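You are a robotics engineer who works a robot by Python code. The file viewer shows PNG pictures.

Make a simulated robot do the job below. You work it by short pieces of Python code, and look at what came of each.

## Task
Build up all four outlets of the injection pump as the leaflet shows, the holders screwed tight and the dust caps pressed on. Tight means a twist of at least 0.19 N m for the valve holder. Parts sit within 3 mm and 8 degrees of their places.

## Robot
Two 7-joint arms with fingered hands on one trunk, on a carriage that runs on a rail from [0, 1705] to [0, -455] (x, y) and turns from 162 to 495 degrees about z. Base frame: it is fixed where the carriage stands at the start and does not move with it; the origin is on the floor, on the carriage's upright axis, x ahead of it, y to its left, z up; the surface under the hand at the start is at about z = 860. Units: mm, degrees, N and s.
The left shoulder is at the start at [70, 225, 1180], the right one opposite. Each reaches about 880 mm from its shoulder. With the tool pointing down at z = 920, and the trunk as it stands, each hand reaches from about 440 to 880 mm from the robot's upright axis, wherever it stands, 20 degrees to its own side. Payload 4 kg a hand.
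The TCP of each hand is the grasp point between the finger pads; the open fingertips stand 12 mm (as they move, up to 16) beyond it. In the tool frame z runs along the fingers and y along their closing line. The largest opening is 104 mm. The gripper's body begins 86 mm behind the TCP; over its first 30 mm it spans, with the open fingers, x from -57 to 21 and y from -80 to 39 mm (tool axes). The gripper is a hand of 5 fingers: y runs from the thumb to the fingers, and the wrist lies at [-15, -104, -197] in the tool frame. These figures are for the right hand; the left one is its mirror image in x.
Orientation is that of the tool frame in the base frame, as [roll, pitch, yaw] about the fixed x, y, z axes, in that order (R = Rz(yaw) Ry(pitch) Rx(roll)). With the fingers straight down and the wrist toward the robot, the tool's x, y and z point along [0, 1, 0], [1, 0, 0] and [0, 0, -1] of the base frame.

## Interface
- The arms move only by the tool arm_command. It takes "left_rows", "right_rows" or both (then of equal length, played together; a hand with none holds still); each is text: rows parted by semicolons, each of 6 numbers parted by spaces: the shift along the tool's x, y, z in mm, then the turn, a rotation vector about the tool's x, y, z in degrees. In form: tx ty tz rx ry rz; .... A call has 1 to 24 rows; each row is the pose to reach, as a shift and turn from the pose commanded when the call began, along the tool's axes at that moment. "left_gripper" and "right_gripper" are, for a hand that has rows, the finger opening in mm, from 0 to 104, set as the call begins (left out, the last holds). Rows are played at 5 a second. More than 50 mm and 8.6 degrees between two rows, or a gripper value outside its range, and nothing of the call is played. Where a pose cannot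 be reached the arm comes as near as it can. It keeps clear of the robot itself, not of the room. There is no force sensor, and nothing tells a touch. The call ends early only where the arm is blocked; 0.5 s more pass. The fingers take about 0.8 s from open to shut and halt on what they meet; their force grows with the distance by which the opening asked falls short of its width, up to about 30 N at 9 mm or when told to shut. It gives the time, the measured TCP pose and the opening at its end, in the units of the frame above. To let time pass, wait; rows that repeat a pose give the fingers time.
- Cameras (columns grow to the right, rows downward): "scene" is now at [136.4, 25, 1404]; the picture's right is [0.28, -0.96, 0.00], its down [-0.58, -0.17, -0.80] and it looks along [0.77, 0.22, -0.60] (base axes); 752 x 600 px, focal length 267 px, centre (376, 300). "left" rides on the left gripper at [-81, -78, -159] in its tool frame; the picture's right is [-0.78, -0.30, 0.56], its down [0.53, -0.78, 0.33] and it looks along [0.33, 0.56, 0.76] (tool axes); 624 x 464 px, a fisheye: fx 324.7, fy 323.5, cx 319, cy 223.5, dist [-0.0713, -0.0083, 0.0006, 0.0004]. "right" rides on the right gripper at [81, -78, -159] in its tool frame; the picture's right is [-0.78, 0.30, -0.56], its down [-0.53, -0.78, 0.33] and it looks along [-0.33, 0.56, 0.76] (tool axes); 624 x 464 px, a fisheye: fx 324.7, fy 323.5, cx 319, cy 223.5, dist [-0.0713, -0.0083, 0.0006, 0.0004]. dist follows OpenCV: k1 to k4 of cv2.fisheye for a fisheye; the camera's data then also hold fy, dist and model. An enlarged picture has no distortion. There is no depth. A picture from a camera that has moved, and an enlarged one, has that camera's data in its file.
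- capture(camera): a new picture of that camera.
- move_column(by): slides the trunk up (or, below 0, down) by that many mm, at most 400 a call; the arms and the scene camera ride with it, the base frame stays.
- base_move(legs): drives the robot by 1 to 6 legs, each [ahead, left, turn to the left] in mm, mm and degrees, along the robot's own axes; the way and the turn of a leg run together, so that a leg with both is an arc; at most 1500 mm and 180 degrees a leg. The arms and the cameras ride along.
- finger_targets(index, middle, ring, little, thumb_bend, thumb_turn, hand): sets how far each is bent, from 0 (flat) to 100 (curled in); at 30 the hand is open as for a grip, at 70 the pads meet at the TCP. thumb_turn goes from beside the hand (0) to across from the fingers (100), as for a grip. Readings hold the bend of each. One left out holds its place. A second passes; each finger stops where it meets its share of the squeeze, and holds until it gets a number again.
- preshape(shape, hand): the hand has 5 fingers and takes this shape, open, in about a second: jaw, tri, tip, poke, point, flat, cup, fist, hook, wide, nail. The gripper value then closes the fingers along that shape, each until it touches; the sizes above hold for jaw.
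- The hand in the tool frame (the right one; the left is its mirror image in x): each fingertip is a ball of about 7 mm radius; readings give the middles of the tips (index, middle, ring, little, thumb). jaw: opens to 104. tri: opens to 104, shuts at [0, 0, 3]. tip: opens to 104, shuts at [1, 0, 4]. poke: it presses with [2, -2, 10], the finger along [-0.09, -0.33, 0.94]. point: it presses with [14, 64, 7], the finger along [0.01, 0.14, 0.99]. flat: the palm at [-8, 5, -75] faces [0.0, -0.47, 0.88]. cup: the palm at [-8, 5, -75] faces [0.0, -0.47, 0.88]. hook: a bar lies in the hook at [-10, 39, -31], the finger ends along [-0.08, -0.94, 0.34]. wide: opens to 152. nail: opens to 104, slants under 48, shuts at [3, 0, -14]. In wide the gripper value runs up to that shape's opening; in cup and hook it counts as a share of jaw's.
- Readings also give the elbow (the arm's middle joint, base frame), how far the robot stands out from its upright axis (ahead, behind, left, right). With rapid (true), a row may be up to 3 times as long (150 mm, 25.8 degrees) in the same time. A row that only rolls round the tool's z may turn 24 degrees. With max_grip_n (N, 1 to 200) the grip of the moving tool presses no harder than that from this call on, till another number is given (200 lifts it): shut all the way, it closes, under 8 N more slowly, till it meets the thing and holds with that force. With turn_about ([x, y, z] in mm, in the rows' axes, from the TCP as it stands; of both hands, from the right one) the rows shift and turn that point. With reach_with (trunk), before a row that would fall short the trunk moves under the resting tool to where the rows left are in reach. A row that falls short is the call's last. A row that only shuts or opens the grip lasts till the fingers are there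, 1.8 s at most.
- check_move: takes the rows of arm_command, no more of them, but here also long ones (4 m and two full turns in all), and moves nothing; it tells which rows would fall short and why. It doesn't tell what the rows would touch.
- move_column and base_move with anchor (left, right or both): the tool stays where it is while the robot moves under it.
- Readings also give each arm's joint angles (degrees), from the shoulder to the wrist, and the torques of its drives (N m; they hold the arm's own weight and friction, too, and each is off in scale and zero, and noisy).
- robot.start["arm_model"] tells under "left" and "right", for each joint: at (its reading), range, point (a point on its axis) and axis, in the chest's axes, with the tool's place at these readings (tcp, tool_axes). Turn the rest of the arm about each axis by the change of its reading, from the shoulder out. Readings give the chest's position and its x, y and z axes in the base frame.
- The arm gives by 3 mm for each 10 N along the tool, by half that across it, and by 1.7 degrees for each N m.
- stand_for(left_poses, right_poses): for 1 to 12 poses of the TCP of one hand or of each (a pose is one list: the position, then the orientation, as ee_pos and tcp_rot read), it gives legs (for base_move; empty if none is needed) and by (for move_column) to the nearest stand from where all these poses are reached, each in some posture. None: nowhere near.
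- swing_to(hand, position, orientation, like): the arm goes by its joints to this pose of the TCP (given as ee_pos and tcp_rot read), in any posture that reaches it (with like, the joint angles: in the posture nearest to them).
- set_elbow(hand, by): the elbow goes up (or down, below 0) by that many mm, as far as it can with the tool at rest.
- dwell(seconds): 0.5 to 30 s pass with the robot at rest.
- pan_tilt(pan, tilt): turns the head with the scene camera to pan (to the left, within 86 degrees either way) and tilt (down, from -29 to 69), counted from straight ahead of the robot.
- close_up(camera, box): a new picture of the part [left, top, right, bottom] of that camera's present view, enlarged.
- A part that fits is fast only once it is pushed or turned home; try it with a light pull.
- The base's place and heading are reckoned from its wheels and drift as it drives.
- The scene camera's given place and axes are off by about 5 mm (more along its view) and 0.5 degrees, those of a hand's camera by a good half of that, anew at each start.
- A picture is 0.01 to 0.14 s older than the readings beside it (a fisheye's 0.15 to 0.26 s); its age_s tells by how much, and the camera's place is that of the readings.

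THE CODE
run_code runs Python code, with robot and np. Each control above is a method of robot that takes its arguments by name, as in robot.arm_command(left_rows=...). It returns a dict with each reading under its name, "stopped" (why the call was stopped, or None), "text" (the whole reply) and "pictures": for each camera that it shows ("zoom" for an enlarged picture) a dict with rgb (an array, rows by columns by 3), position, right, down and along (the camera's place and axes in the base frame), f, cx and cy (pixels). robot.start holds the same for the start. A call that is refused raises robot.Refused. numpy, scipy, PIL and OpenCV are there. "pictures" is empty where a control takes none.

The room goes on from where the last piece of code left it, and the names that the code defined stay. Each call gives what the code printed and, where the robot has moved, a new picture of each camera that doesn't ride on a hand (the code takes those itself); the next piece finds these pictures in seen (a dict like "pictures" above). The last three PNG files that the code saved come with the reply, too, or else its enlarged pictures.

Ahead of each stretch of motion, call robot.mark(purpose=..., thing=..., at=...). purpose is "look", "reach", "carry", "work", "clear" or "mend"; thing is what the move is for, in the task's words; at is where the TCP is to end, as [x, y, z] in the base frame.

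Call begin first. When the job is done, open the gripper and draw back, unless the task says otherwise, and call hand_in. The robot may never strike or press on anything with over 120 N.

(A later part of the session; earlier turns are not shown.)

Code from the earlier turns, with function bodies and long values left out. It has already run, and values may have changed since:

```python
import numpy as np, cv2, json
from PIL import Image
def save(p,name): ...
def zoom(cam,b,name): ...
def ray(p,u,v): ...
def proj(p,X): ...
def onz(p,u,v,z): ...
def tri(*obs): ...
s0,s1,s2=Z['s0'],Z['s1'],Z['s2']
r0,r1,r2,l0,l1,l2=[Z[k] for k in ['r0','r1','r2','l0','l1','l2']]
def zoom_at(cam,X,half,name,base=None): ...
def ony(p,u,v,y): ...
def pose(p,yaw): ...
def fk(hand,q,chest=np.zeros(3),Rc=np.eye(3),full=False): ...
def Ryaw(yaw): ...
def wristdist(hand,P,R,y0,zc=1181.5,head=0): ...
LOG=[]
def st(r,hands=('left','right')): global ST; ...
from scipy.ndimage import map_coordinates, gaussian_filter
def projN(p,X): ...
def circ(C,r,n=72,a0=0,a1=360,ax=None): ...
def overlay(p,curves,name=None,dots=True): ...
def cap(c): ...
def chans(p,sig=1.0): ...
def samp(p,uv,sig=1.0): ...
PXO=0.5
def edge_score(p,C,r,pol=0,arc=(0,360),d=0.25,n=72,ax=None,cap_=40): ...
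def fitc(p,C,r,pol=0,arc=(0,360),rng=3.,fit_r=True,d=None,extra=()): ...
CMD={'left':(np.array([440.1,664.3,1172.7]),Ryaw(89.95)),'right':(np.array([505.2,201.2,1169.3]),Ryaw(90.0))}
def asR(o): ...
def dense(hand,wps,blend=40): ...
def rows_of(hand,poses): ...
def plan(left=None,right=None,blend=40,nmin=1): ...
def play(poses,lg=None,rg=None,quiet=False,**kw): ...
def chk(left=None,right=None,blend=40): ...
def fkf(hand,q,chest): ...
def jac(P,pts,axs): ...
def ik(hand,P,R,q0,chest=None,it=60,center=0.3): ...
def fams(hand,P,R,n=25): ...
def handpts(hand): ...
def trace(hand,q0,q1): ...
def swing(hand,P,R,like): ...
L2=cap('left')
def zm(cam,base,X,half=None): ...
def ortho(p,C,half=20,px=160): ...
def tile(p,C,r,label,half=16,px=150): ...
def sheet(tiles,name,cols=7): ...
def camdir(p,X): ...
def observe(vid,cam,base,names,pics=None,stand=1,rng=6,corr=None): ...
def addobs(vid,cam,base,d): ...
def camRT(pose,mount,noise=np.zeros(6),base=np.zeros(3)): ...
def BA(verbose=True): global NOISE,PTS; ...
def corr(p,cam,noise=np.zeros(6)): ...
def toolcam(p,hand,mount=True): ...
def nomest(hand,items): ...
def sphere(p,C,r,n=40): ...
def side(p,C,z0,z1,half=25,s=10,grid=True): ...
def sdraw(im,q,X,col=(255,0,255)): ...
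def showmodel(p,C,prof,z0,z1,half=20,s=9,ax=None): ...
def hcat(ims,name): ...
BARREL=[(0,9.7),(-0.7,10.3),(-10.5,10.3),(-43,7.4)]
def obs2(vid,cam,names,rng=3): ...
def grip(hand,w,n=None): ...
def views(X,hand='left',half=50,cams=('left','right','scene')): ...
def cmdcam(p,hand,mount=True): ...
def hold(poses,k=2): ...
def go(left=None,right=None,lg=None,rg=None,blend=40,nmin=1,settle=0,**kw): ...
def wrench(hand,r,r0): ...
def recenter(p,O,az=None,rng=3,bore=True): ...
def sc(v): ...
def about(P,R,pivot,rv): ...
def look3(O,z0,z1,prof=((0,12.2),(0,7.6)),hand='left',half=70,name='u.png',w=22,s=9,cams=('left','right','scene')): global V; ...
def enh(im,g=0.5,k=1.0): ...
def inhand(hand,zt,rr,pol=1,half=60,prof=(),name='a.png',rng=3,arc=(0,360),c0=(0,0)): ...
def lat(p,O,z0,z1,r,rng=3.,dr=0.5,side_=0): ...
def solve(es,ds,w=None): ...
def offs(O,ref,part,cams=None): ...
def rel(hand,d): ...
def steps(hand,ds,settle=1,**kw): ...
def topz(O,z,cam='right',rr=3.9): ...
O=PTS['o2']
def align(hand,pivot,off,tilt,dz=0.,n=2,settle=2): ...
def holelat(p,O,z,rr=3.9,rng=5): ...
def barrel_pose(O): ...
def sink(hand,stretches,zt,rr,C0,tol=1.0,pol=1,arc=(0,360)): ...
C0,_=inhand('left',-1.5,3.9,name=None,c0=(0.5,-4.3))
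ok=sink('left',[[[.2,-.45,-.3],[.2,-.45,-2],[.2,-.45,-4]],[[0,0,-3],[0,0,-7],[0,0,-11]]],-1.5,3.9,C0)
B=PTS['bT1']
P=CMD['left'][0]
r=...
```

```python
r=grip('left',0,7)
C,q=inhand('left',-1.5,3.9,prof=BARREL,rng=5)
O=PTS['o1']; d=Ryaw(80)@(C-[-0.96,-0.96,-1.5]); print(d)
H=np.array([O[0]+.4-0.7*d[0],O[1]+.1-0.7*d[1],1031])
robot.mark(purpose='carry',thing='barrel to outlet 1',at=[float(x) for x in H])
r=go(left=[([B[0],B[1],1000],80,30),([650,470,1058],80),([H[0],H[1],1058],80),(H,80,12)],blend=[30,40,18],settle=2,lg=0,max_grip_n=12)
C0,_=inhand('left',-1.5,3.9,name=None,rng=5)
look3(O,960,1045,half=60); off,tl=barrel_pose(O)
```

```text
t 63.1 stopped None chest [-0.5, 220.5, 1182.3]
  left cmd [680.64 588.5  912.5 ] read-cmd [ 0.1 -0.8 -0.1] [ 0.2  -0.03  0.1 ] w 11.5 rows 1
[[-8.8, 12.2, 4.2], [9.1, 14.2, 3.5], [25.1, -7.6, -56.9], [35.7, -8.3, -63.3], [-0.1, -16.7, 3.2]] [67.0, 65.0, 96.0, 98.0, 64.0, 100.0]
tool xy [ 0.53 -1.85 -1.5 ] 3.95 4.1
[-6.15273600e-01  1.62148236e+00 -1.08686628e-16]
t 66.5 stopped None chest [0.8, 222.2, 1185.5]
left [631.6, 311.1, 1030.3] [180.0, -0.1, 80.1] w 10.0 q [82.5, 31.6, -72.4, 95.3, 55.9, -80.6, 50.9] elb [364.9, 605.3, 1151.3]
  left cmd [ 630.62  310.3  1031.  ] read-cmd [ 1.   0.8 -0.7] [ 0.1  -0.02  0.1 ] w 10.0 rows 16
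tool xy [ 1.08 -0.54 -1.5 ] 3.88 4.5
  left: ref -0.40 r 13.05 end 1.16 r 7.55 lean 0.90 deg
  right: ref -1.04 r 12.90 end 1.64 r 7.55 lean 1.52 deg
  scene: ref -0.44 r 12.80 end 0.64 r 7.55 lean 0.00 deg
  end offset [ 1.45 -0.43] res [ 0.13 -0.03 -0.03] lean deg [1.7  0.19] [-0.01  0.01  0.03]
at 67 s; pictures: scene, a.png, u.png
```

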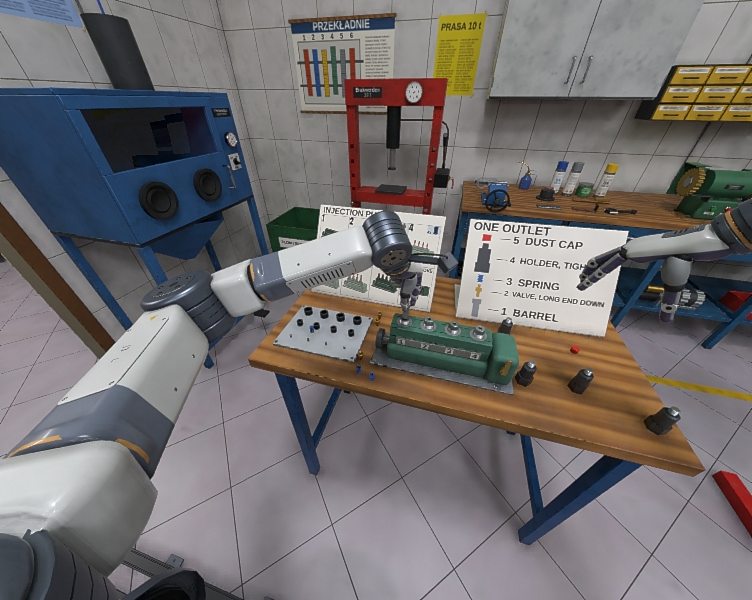

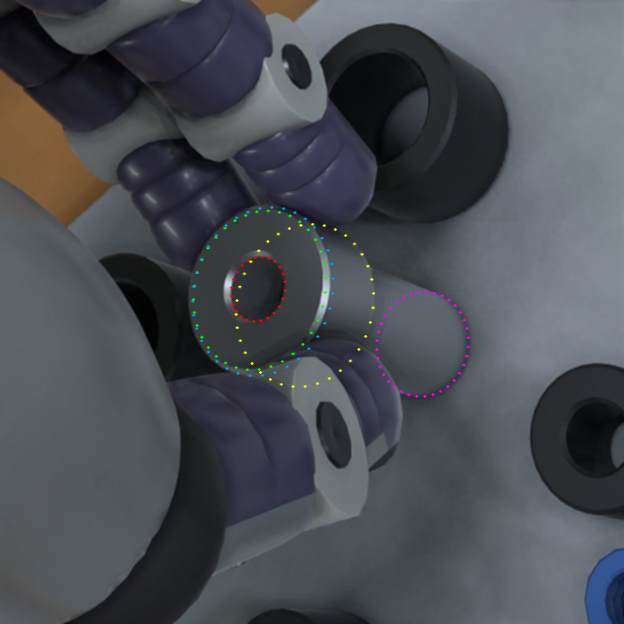

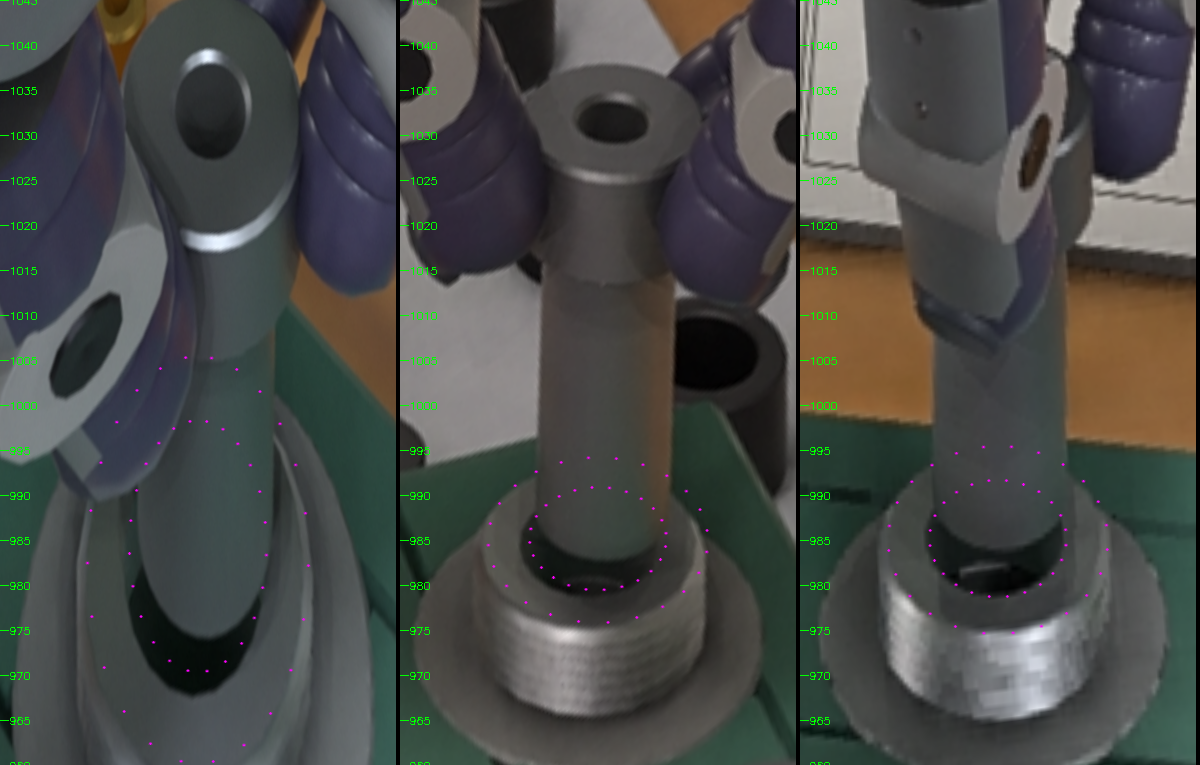

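```python
r=align('left',[O[0]+off[0],O[1]+off[1],988],off,tl*0.7,dz=-1.5)
look3(O,960,1045,half=60); off,tl=barrel_pose(O)
```

```text
t 67.4 stopped None chest [0.9, 222.2, 1185.5]
  left cmd [ 628.29  310.63 1029.48] read-cmd [ 0.7 -0.6  0.6] [ 0.3  0.2 -0. ] w 10.0 rows 4
  left: ref 0.36 r 13.00 end -0.50 r 7.55 lean 0.39 deg
  right: ref -0.56 r 12.90 end -0.38 r 7.50 lean 0.71 deg
  scene: ref -0.44 r 12.80 end -0.46 r 7.55 lean 0.00 deg
  end offset [-0.3   0.43] res [ 0. -0. -0.] lean deg [0.8  0.11] [ 0. -0. -0.]
at 67 s; pictures: scene, u.png
```

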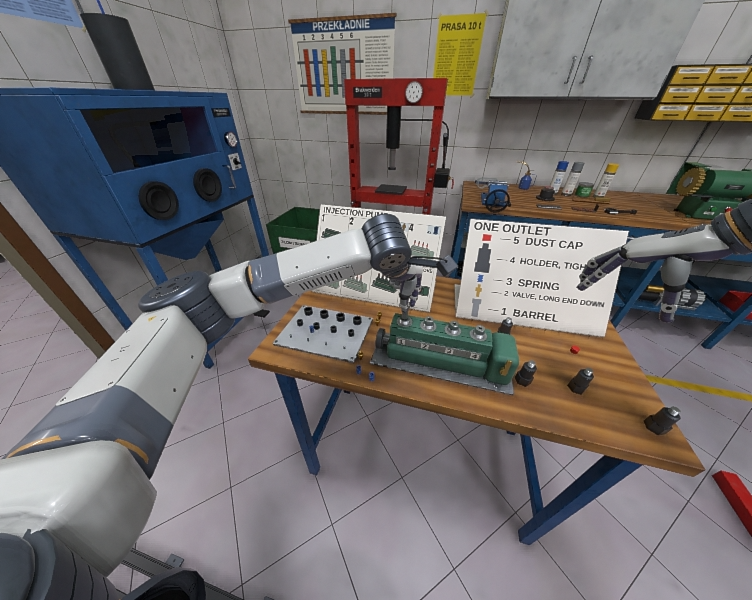

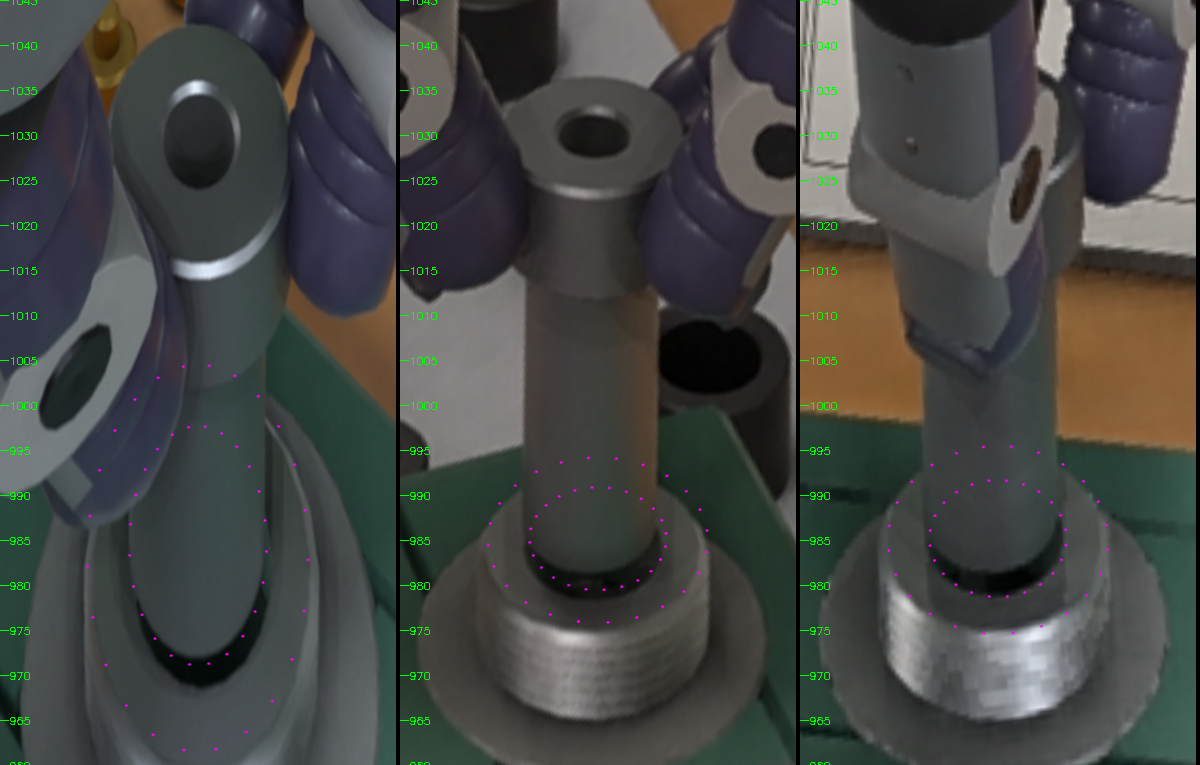

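```python
a,b=-off
ok=sink('left',[[[a,b,-.5],[a,b,-2.2],[a,b,-4.5]],[[0,0,-3],[0,0,-7],[0,0,-11]]],-1.5,3.9,C0)
if ok:
    dz=997-CMD['left'][0][2]
    r=steps('left',[[0,0,dz*t] for t in (.25,.55,.85,1)],0)
    robot.mark(purpose='clear',thing='barrel in outlet 1',at=[float(O[0]),float(O[1]),997])
    r=grip('left',32); topz(O,996)
look3(O,960,1035,prof=((0,12.2),(10.5,9.8),(10.5,3.8)),half=60)
```

```text
t 68.4 stopped None chest [1.0, 222.3, 1185.5]
  left cmd [ 628.59  310.21 1024.98] read-cmd [0.1 1.  0.3] [ 0.28  0.1  -0.  ] w 10.3 rows 4
tool xy [ 1.27 -0.54 -1.5 ] 3.86 4.8
  slip 0.2 force step [-0.6 -0.4 -1.3]
t 69.3 stopped None chest [1.0, 222.2, 1185.5]
  left cmd [ 628.59  310.21 1013.98] read-cmd [-0.1  0.4  0. ] [ 0.3  0.2 -0. ] w 10.3 rows 4
tool xy [ 1.27 -0.53 -1.5 ] 3.87 4.9
  slip 0.19 force step [-1.6  2.3  1.4]
t 70.5 stopped None chest [1.1, 221.9, 1185.5]
left [628.0, 309.7, 998.5] [179.0, -0.5, 80.0] w 10.5 q [78.9, 32.7, -73.8, 97.4, 51.6, -78.0, 52.8] elb [364.6, 612.2, 1131.6]
  left cmd [628.59 310.21 997.  ] read-cmd [-0.6 -0.5  1.5] [ 0.19  0.12 -0.  ] w 10.5 rows 4
t 71.9 stopped None chest [0.8, 222.3, 1185.5]
  left cmd [628.59 310.21 997.  ] read-cmd [-0.7  0.4  0.5] [0.3 0.2 0.1] w 33.1 rows 1
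[[-8.8, 23.7, 4.4], [7.2, 23.3, 4.1], [24.7, -6.1, -56.9], [36.1, -8.2, -63.1], [-0.2, -24.0, 2.5]] [57.0, 58.0, 96.0, 97.0, 57.0, 100.0]
top z 996.15 lateral -1.32 score 5.2
at 72 s; pictures: scene, u.png
```

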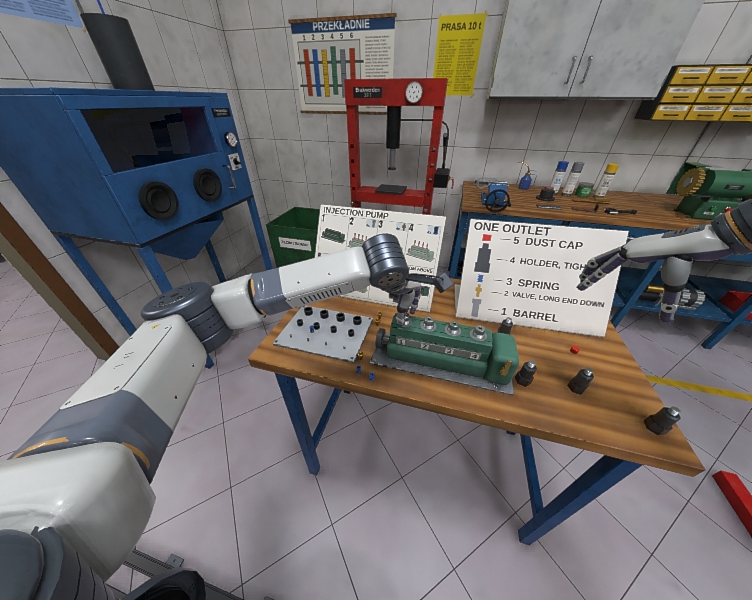

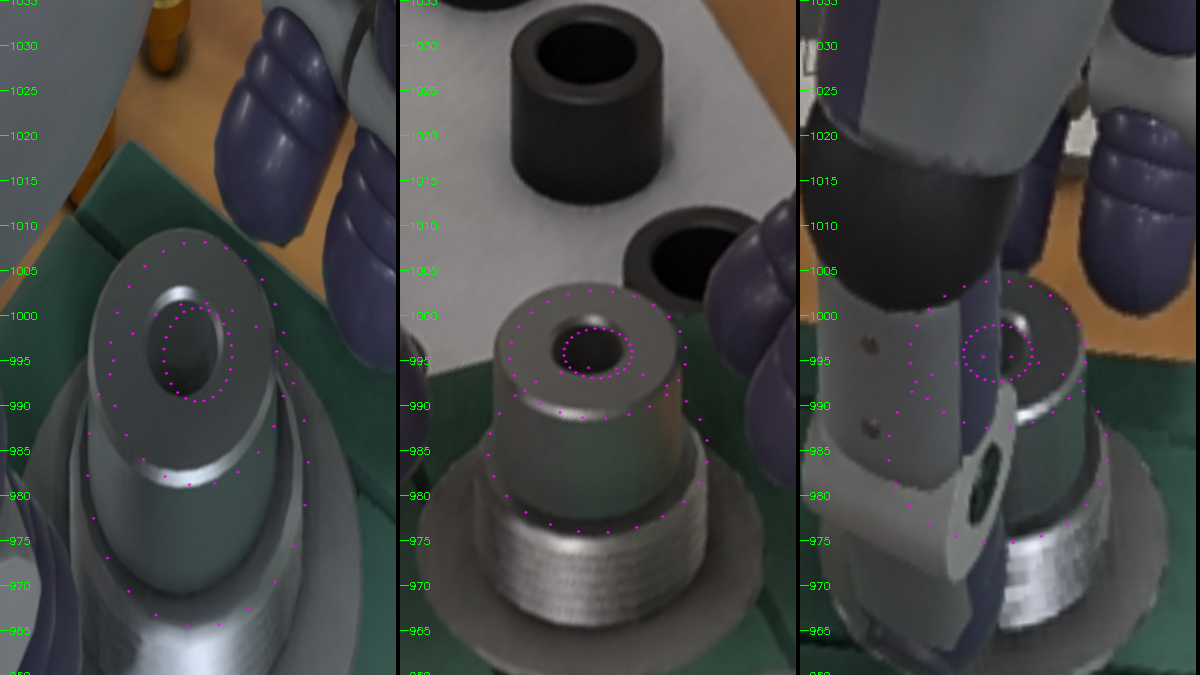

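```python
cS0=lambda p:corr(p,'scene',NOISE['S0']); cL0=lambda p:corr(p,'left',NOISE['L0']); cR0=lambda p:corr(p,'right',NOISE['R0'])
print('plate corner top',tri((cS0(s0),50,376),(cL0(l0),381,497)))
print('plate corner back',onz(cL0(l0),264,320,866))
def line(a,b,n=30): return np.linspace(np.array(a,float),np.array(b,float),n)
def rrect(y,w,z0,z1,r,n=8):
    out=[]
    for cx,cz,a0 in ((w-r,z1-r,0),(-w+r,z1-r,90),(-w+r,z0+r,180),(w-r,z0+r,270)):
        for a in np.radians(np.linspace(a0,a0+90,n)): out.append([630+cx+r*np.cos(a),y,cz+r*np.sin(a)])
    return np.array(out)
pr=corr(zm('right',corr(cap('right'),'right'),[620,110,930],75),'right')
curves=[line([605,110,972],[605,345,972]),line([655,110,972],[655,345,972]),rrect(335,32,866,920,10),rrect(120,32,866,920,10),line([574,30,866],[574,385,866]),line([686,30,866],[686,385,866])]
hcat([overlay(cL0(l0),curves),overlay(pr,curves)],'u.png')
overlay(cS0(s0),curves,'a.png')
```

```text
plate corner top (array([571.8, 382.1, 866. ]), [0.3, 0.3])
plate corner back [688.07852558 382.77383178 866.        ]
at 72 s; pictures: u.png, a.png
```

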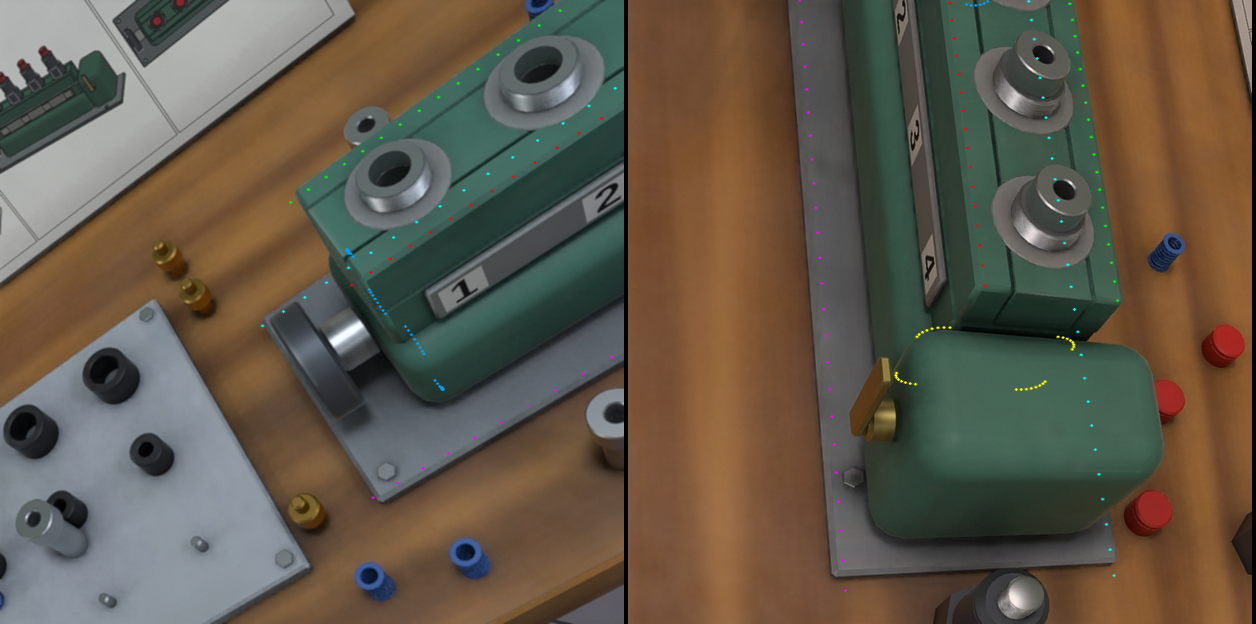

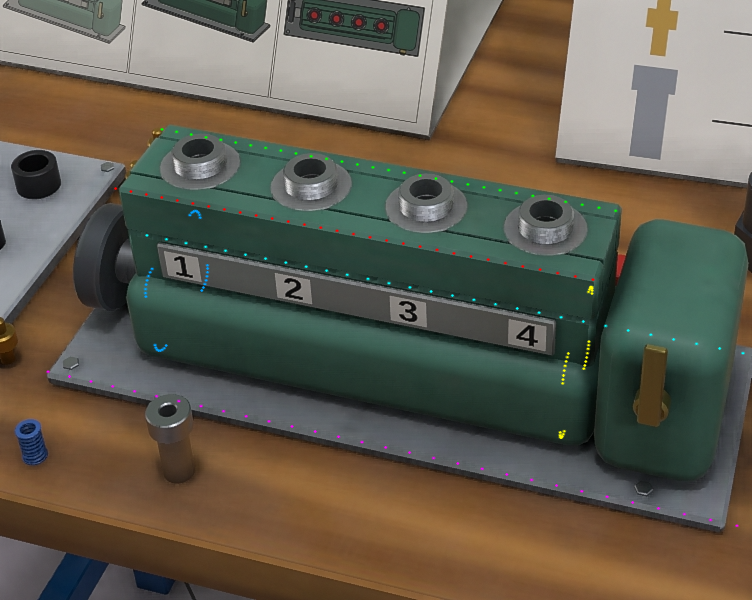

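```python
def orthoxy(p,x0,x1,y0,y1,z,s=6):
    xs=x0+(np.arange(int((x1-x0)*s))+.5)/s; ys=y1-(np.arange(int((y1-y0)*s))+.5)/s
    X=np.stack([xs[None,:]+0*ys[:,None],ys[:,None]+0*xs[None,:],np.full((len(ys),len(xs)),float(z))],-1); uv=projN(p,X)
    im=np.ascontiguousarray(np.stack([map_coordinates(np.asarray(p['rgb'],float)[...,i],[uv[...,1]-PXO,uv[...,0]-PXO],order=1) for i in range(3)],-1).astype(np.uint8))
    for x in range(int(np.ceil(x0/10)*10),int(x1)+1,10):
        u=int((x-x0)*s); cv2.line(im,(u,0),(u,10),(0,255,0),1); cv2.putText(im,str(x),(u-12,22),0,0.35,(0,255,0),1)
    for y in range(int(np.ceil(y0/10)*10),int(y1)+1,10):
        v=int((y1-y)*s); cv2.line(im,(0,v),(8,v),(0,255,0),1); cv2.putText(im,str(y),(9,v+4),0,0.35,(0,255,0),1)
    return im
cL2=corr(L2,'left',NOISE['L2'])
A=orthoxy(cL2,560,720,140,200,888,8); Bm=orthoxy(pr,560,720,140,180,888,8); Cm=orthoxy(cS0(s0),560,720,140,170,888,8)
Image.fromarray(np.vstack([A,Bm,Cm])).save('u.png'); print(cL2['position'],pr['position'])
```

```text
[ 618.85947409  254.50835503 1218.92176416] [ 485.57375006  -82.48876657 1300.36861833]
at 72 s; pictures: u.png
```

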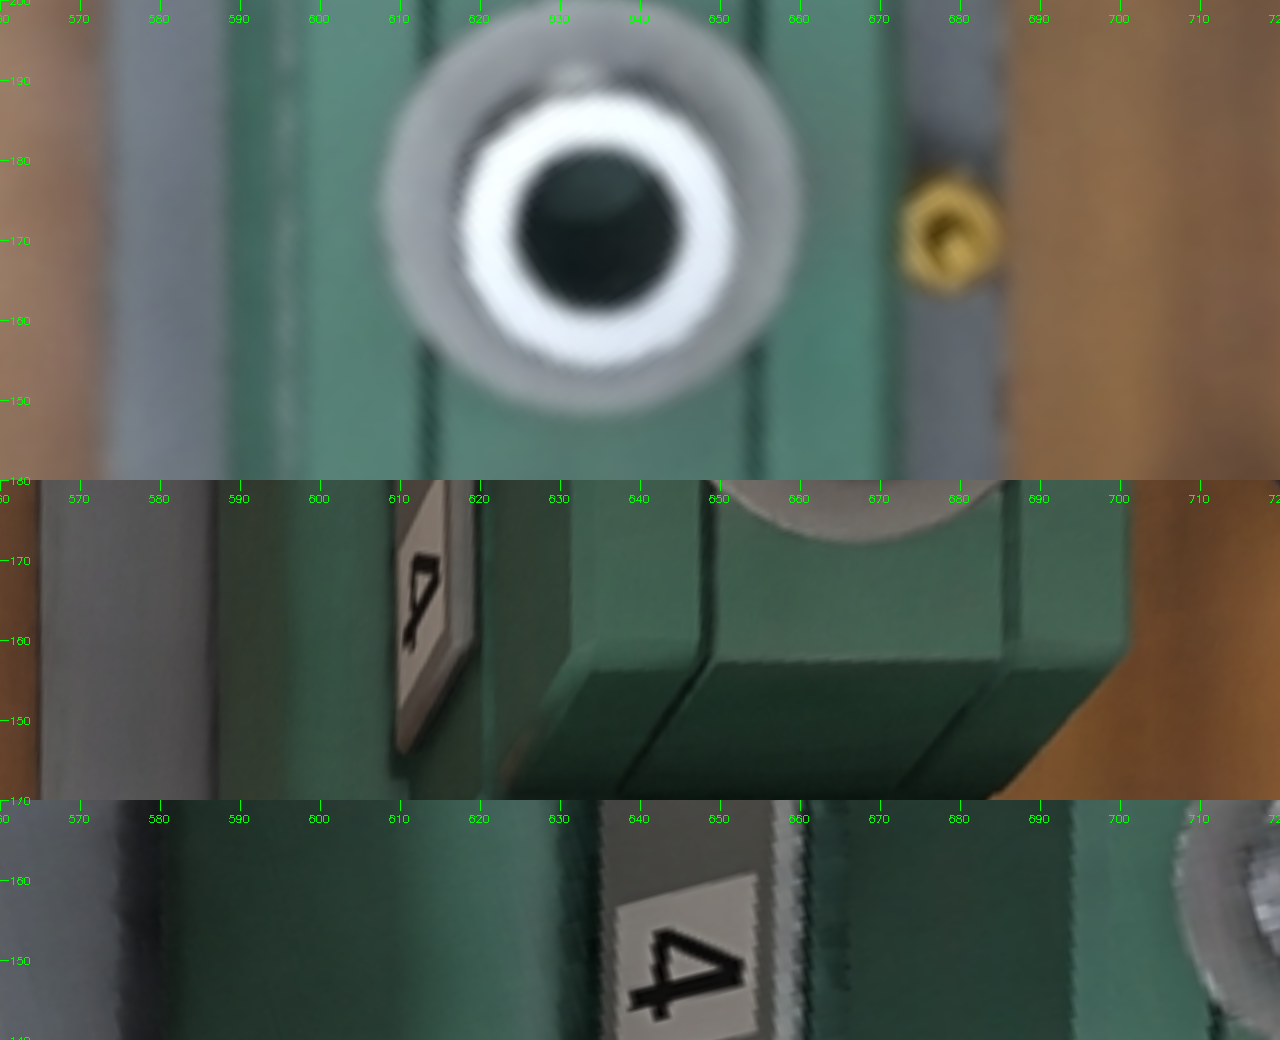

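```python
VALVE=[(0,2.5),(-8,6.3),(-9,7),(-16,7),(-29,3.5)]
G={'vF':[579.8,410.9,890],'vB1':[752,405,890],'vB2':[718,403,890]}
ims=[]
for n,C in G.items():
    C=np.array(C); VV={'L0':cL0(l0)}
    for c in ('scene','right'):
        p=zm(c,corr(cap(c),c),C-[0,0,12]); VV[c]=corr(p,c)
    es=[];ds=[]
    for c,p in VV.items():
        a,r_,e=lat(p,C,875,881,7.0,rng=4,dr=0.3); print(n,c,round(a,2),round(r_,2),e.round(2)); es.append(e); ds.append(a)
        ims.append(showmodel(p,C,VALVE,850,905,13,5))
    x,res_=solve(es,ds); print(n,(C[:2]+x).round(1),res_.round(2))
hcat(ims,'u.png')
```

```text
vF L0 -1.56 6.7 [ 0.21 -0.98]
vF scene -1.4 7.15 [ 0.34 -0.94]
vF right -1.1 7.15 [ 0.98 -0.19]
vF [578.9 412.2] [ 0.11 -0.11  0.02]
vB1 L0 -0.86 6.8 [ 0.11 -0.99]
vB1 scene -1.5 6.75 [ 0.25 -0.97]
vB1 right -2.24 7.1 [ 0.88 -0.48]
vB1 [749.9 405.8] [-0.17  0.19 -0.03]
vB2 L0 -0.7 6.75 [ 0.11 -0.99]
vB2 scene -1.3 6.75 [ 0.26 -0.97]
vB2 right -1.5 7.15 [ 0.9  -0.43]
vB2 [716.7 403.8] [-0.2   0.22 -0.04]
at 72 s; pictures: u.png
```

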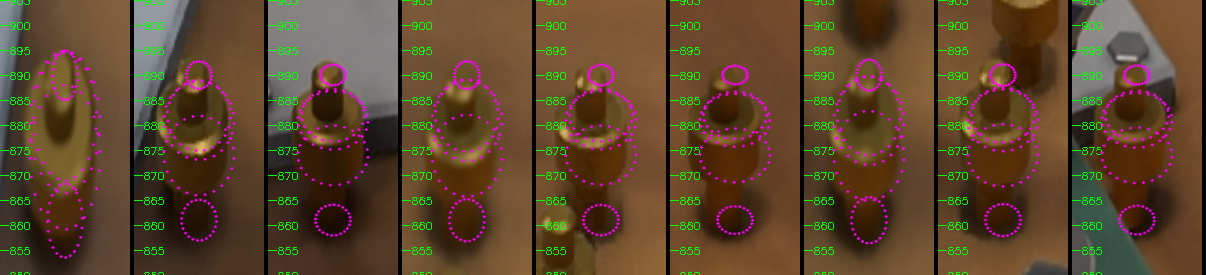

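```python
G={'vF':np.array([579.8,412.0,890]),'vB1':np.array([750.7,405.6,890]),'vB2':np.array([717.6,403.6,890])}
B=G['vF']
robot.mark(purpose='reach',thing='valve in front of the tray',at=[B[0],B[1],882])
P=CMD['left'][0]
r=go(left=[([P[0],P[1],1022],80,25),([B[0],B[1],1022],80),([B[0],B[1],915],80,35),([B[0],B[1],882],80,14)],lg=32,blend=[12,45,0],settle=1)
def valve_in(hand,zd=0.0,name='a.png',c0=(0,0),rng=4):
    base=cap(hand); q=toolcam(zm(hand,toolcam(base,hand),[0,0,6],45),hand)
    C,r_,s=fitc(q,[c0[0],c0[1],zd],6.4,0,rng=rng,fit_r=False,extra=[(-8,2.7,0,(0,360))]); print('tool xy',C.round(2),round(s,1))
    if name: overlay(q,[circ(C-[0,0,8+dz],r2,24) for dz,r2 in VALVE],name)
    return C,q
C,q=valve_in('left'); print(r['left_fingertips'])
```

```text
t 74.3 stopped None chest [0.3, 220.5, 1186.7]
left [578.9, 412.1, 881.4] [-179.9, -0.1, 80.0] w 32.7 q [63.9, 50.6, -75.5, 107.3, 44.6, -64.0, 51.7] elb [280.7, 696.1, 1090.3]
  left cmd [579.8 412.  882. ] read-cmd [-0.9  0.1 -0.6] [0.12 0.08 0.  ] w 32.7 rows 11
tool xy [-1.75 -2.35  0.  ] 5.2
[[-9.4, 23.2, 4.2], [7.2, 23.3, 4.1], [25.3, -6.9, -55.7], [36.6, -7.9, -62.2], [-0.2, -24.0, 2.5]]
at 74 s; pictures: scene, a.png
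```

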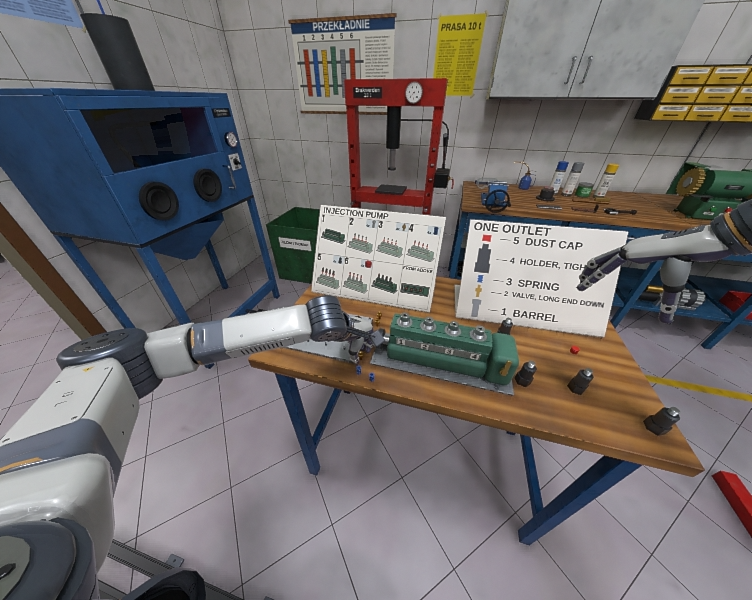

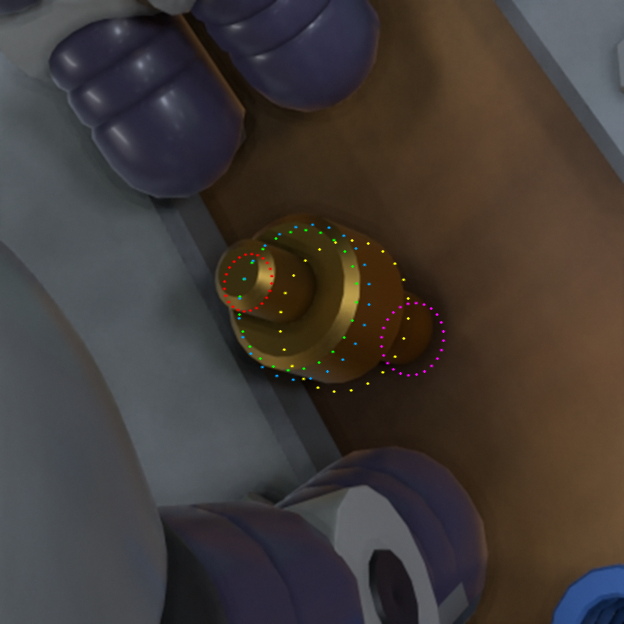

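```python
d=CMD['left'][1]@[-0.8,-0.3,0]
r=steps('left',[d],1,lg=15,max_grip_n=6,quiet=True)
r=grip('left',0,6)
VALVE=[(0,2.0),(-1,3),(-8,6.0),(-9,7),(-15.5,7),(-29,3.4)]
def valve_in(hand,zd=0.0,name='a.png',c0=(0,0),rng=4):
    base=cap(hand); q=toolcam(zm(hand,toolcam(base,hand),[0,0,6],45),hand)
    C,r_,s=fitc(q,[c0[0],c0[1],zd],6.0,0,rng=rng,fit_r=False,extra=[(-8,2.0,0,(0,360)),(1,7,0,(0,360))]); print('tool xy',C.round(2),round(s,1))
    if name: overlay(q,[circ(C-[0,0,8+dz],r2,24) for dz,r2 in VALVE],name)
    return C,q
C,q=valve_in('left')
```

```text
t 75.9 stopped None chest [0.2, 220.5, 1186.7]
  left cmd [579.37 411.26 882.  ] read-cmd [-0.6  0.8 -0.4] [0.12 0.08 0.  ] w 15.7 rows 2
t 76.8 stopped None chest [0.2, 220.5, 1186.7]
  left cmd [579.37 411.26 882.  ] read-cmd [-0.4  1.1  0.4] [0.12 0.08 0.  ] w 7.0 rows 1
[[-8.2, 5.4, 4.1], [8.3, 11.5, 3.9], [25.3, -6.9, -55.7], [36.6, -7.9, -62.2], [-0.6, -12.8, 3.3]] [69.0, 66.0, 95.0, 96.0, 65.0, 100.0]
tool xy [0.55 0.31 0.  ] 8.7
at 77 s; pictures: scene, a.png
```

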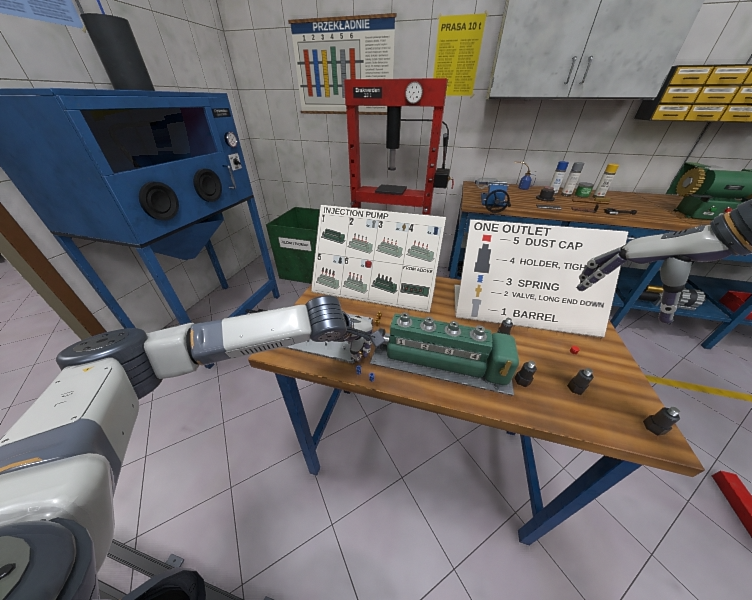

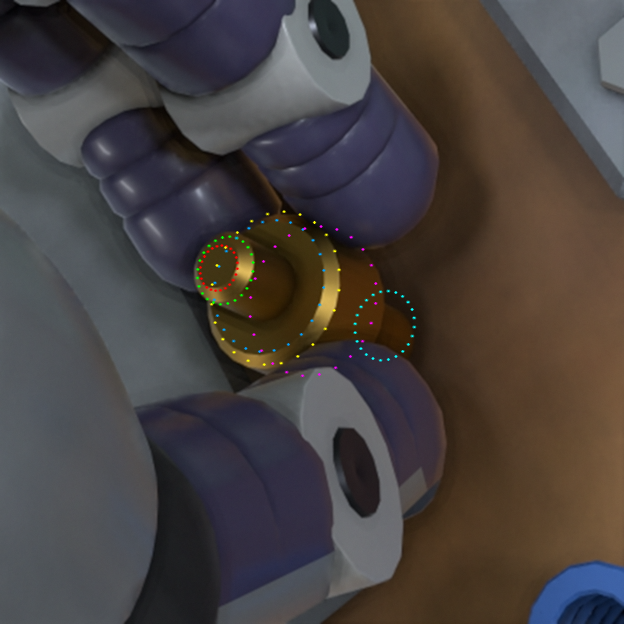

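```python
O=PTS['o1']; H=np.array([O[0]-.3,O[1]-.4,1021])
robot.mark(purpose='carry',thing='valve to outlet 1',at=[float(x) for x in H])
P=CMD['left'][0]
r=go(left=[([P[0],P[1],1042],80,32),([H[0],H[1],1042],80),(H,80,10)],blend=[50,14],settle=2)
C0,_=valve_in('left',name=None)
HEAD=((10.5,9.8),(10.5,3.8))
look3(O,980,1032,prof=HEAD,half=45,w=16,s=12)
```

```text
t 79.6 stopped None chest [0.1, 221.5, 1181.1]
left [629.4, 310.9, 1020.8] [-179.9, -0.1, 80.0] w 5.6 q [81.5, 32.1, -72.2, 95.9, 55.3, -80.3, 50.9] elb [368.0, 610.2, 1147.0]
  left cmd [ 629.49  310.94 1021.  ] read-cmd [-0.1 -0.  -0.2] [0.12 0.08 0.  ] w 5.6 rows 13
tool xy [0.01 0.17 0.  ] 7.0
at 80 s; pictures: scene, u.png
```

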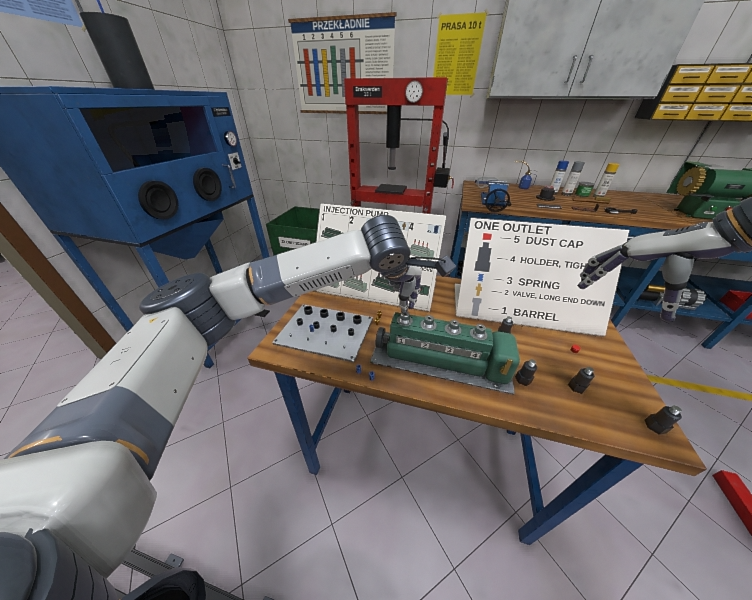

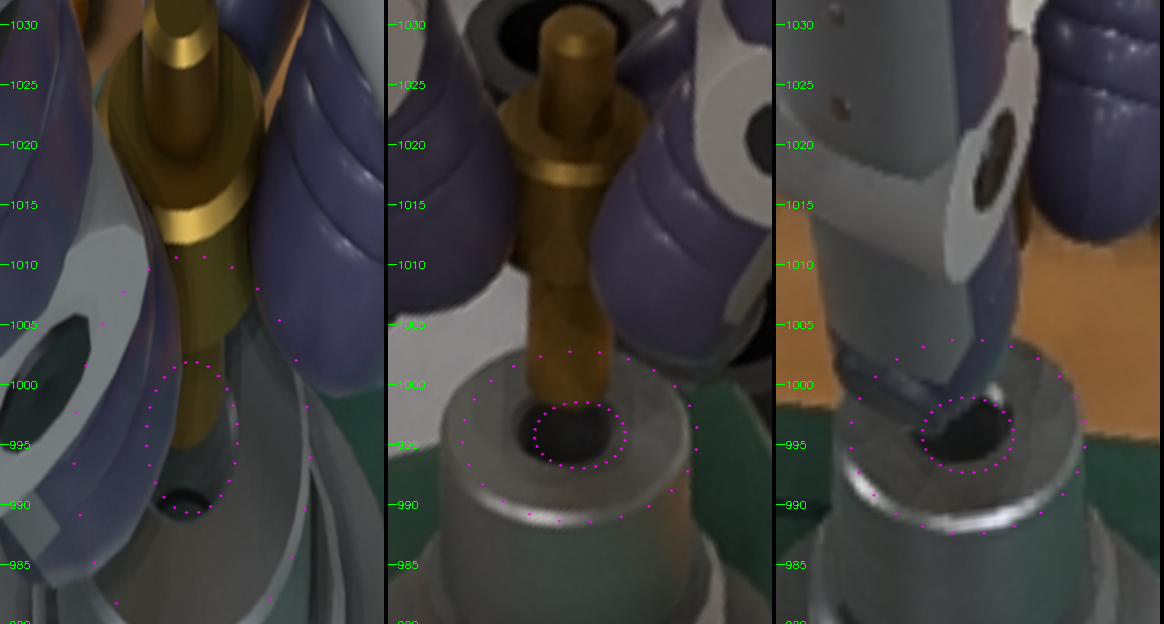

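```python
def sinkv(hand,stretches,C0,meas,tol=0.9):
    for ds in stretches:
        n0=len(LOG); r=steps(hand,ds,1,quiet=True)
        C,q=meas(hand,name=None,c0=C0[:2],rng=2.5); f=wrench(hand,LOG[-1],LOG[n0-1]); print('  slip',round(np.linalg.norm(C-C0),2),'force step',f.round(1))
        if np.linalg.norm(C-C0)>tol or f[2]<-4: print('  STOP'); return False
    return True
a,b=-0.4,-0.6
ok=sinkv('left',[[[a,b,-.8],[a,b,-2.8],[a,b,-5.5]]],C0,valve_in)
look3(O,980,1032,prof=HEAD,half=45,w=16,s=12,cams=('left','right'))
```

```text
t 80.7 stopped None chest [-0.5, 221.8, 1183.3]
  left cmd [ 629.09  310.34 1015.5 ] read-cmd [ 0.6 -0.3 -0.6] [0.12 0.08 0.  ] w 5.6 rows 4
tool xy [0.02 0.17 0.  ] 6.7
  slip 0.0 force step [ 2.  -0.4  0.9]
at 81 s; pictures: scene, u.png
```

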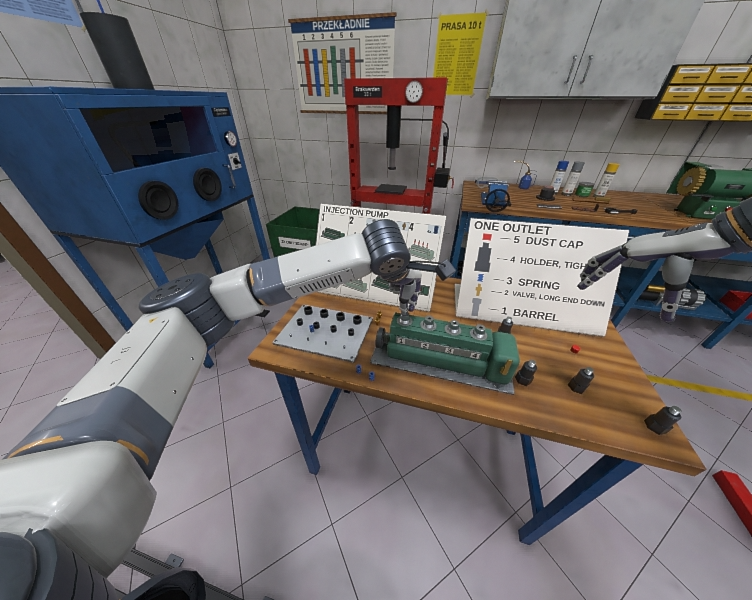

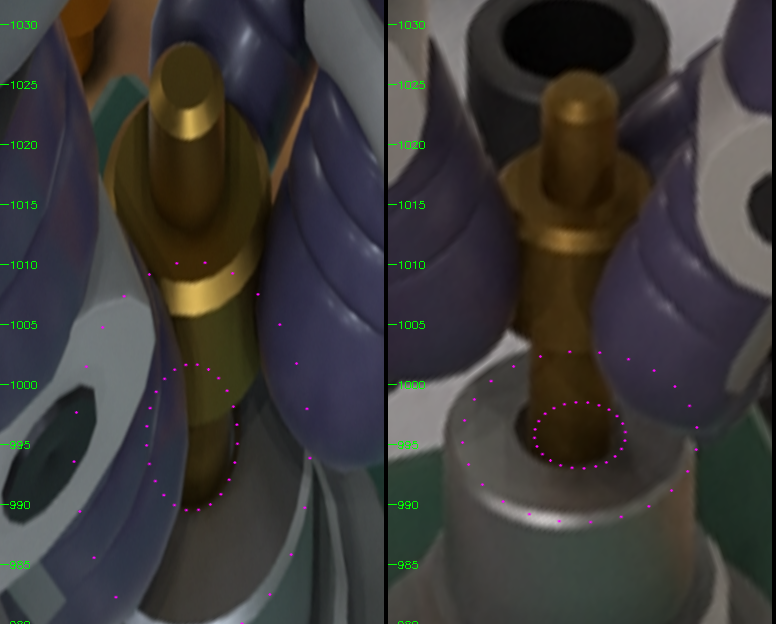

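```python
ok=sinkv('left',[[[0,0,-3],[0,0,-6.5]]],C0,valve_in)
if ok:
    robot.mark(purpose='clear',thing='valve in outlet 1',at=[float(x) for x in CMD['left'][0]])
    r=grip('left',22)
SEATV=[(10.5,9.8),(10.5+.5,7),(10.5+8,6),(10.5+16,2)]
look3(O,980,1032,prof=SEATV,half=45,w=16,s=12,cams=('left','right'))
```

```text
t 81.5 stopped None chest [-0.7, 221.8, 1183.3]
  left cmd [ 629.09  310.34 1009.  ] read-cmd [1.3 0.2 1.5] [0.12 0.08 0.  ] w 5.6 rows 3
tool xy [1.96 0.41 0.  ] 7.9
  slip 1.96 force step [-0.9 -0.  -1.2]
  STOP
at 82 s; pictures: scene, u.png
```

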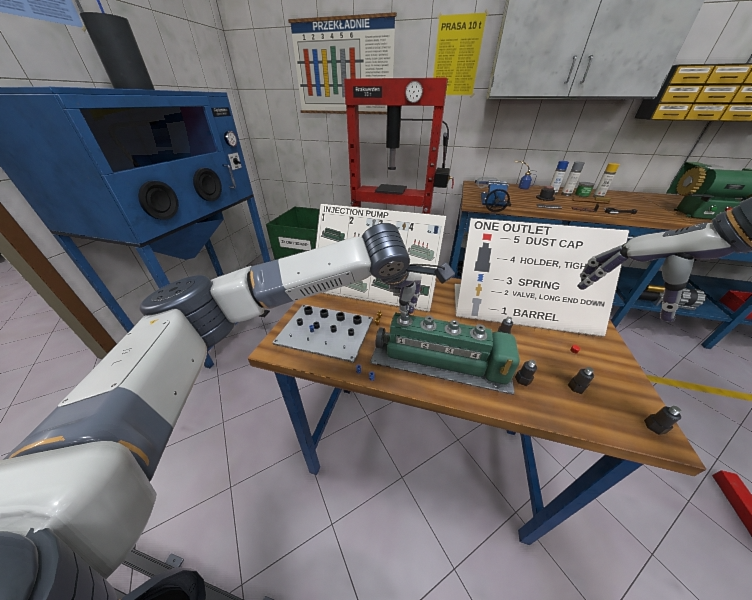

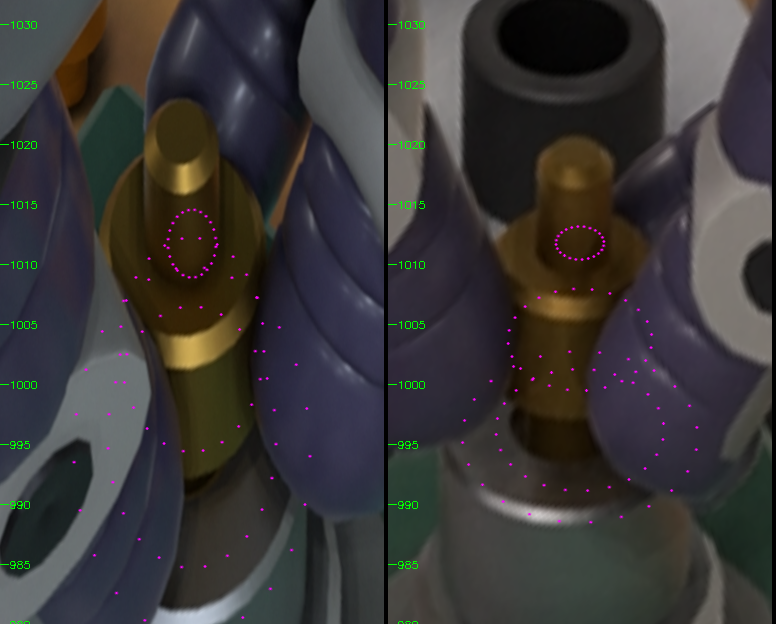

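```python
robot.mark(purpose='clear',thing='valve in outlet 1',at=[float(x) for x in CMD['left'][0]])
r=grip('left',20)
look3(O,980,1032,prof=SEATV,half=45,w=16,s=12,cams=('left','right'))
```

```text
t 82.9 stopped None chest [-0.5, 221.8, 1183.3]
  left cmd [ 629.09  310.34 1009.  ] read-cmd [1.3 0.2 1.2] [0.12 0.08 0.  ] w 21.5 rows 1
[[-8.1, 16.7, 3.4], [9.0, 16.9, 3.9], [25.4, -5.1, -56.9], [36.2, -8.8, -63.4], [-0.1, -19.0, 3.2]] [62.0, 62.0, 96.0, 97.0, 62.0, 100.0]
at 83 s; pictures: scene, u.png
```

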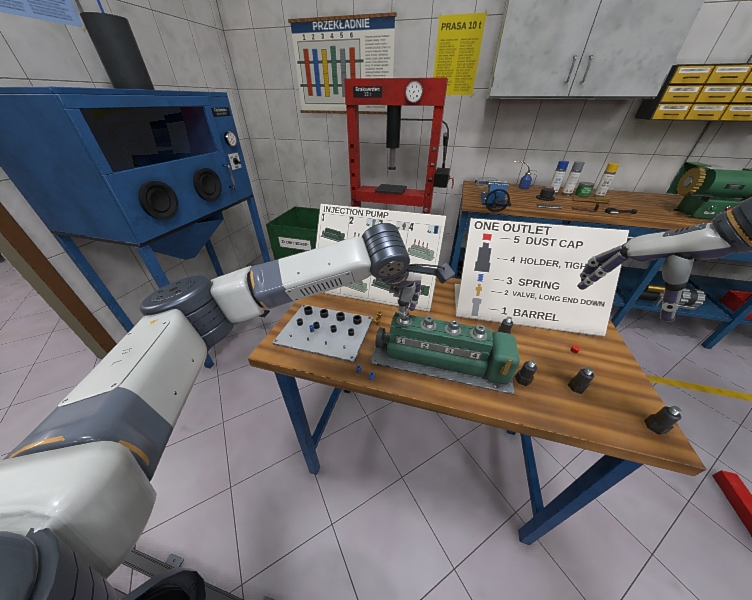

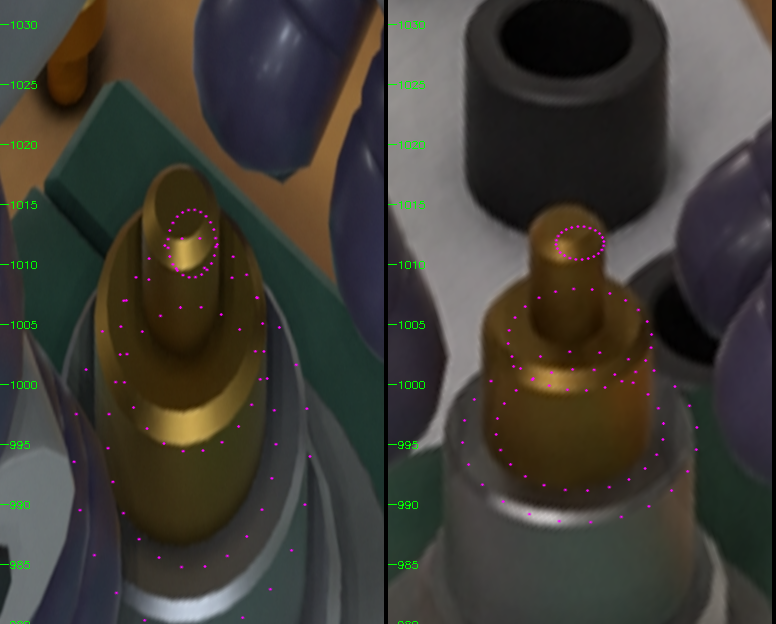

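```python
B=G['vB2']; P=CMD['left'][0]
T_=np.array([B[0],B[1],882])+Ryaw(30)@[-0.8,-0.3,0]
wps=[([P[0],P[1],1042],80,25),([T_[0],T_[1],1030],45),([T_[0],T_[1],925],30,35),(T_,30,14)]
chk(left=wps,blend=[14,45,0])
robot.mark(purpose='reach',thing='valve behind the tray',at=[float(x) for x in T_])
r=go(left=wps,lg=17,blend=[14,45,0],settle=1)
C,q=valve_in('left'); print(r['left_fingertips'])
```

```text
rows 14
every row is in reach
left fingertips at the last pose, as now bent (base frame): [[719.0, 385.0, 878.0], [733.0, 393.0, 878.0], [736.0, 420.0, 939.0], [744.0, 429.0, 945.0], [708.0, 420.0, 879.0]]
t 86.2 stopped None chest [0.2, 221.5, 1187.0]
left [716.9, 403.0, 881.3] [179.8, 0.2, 30.1] w 15.8 q [69.7, 26.3, -63.5, 47.9, 92.4, -63.6, -48.9] elb [368.1, 579.2, 1086.1]
  left cmd [716.76 403.46 882.  ] read-cmd [ 0.1 -0.5 -0.7] [-0.27  0.07  0.1 ] w 15.8 rows 15
tool xy [ 1.59 -3.58  0.  ] 5.5
[[-9.5, 15.6, 4.0], [9.1, 16.0, 4.3], [25.8, -6.3, -54.5], [37.0, -7.7, -62.0], [-0.2, -16.8, 2.9]]
at 86 s; pictures: scene, a.png
```

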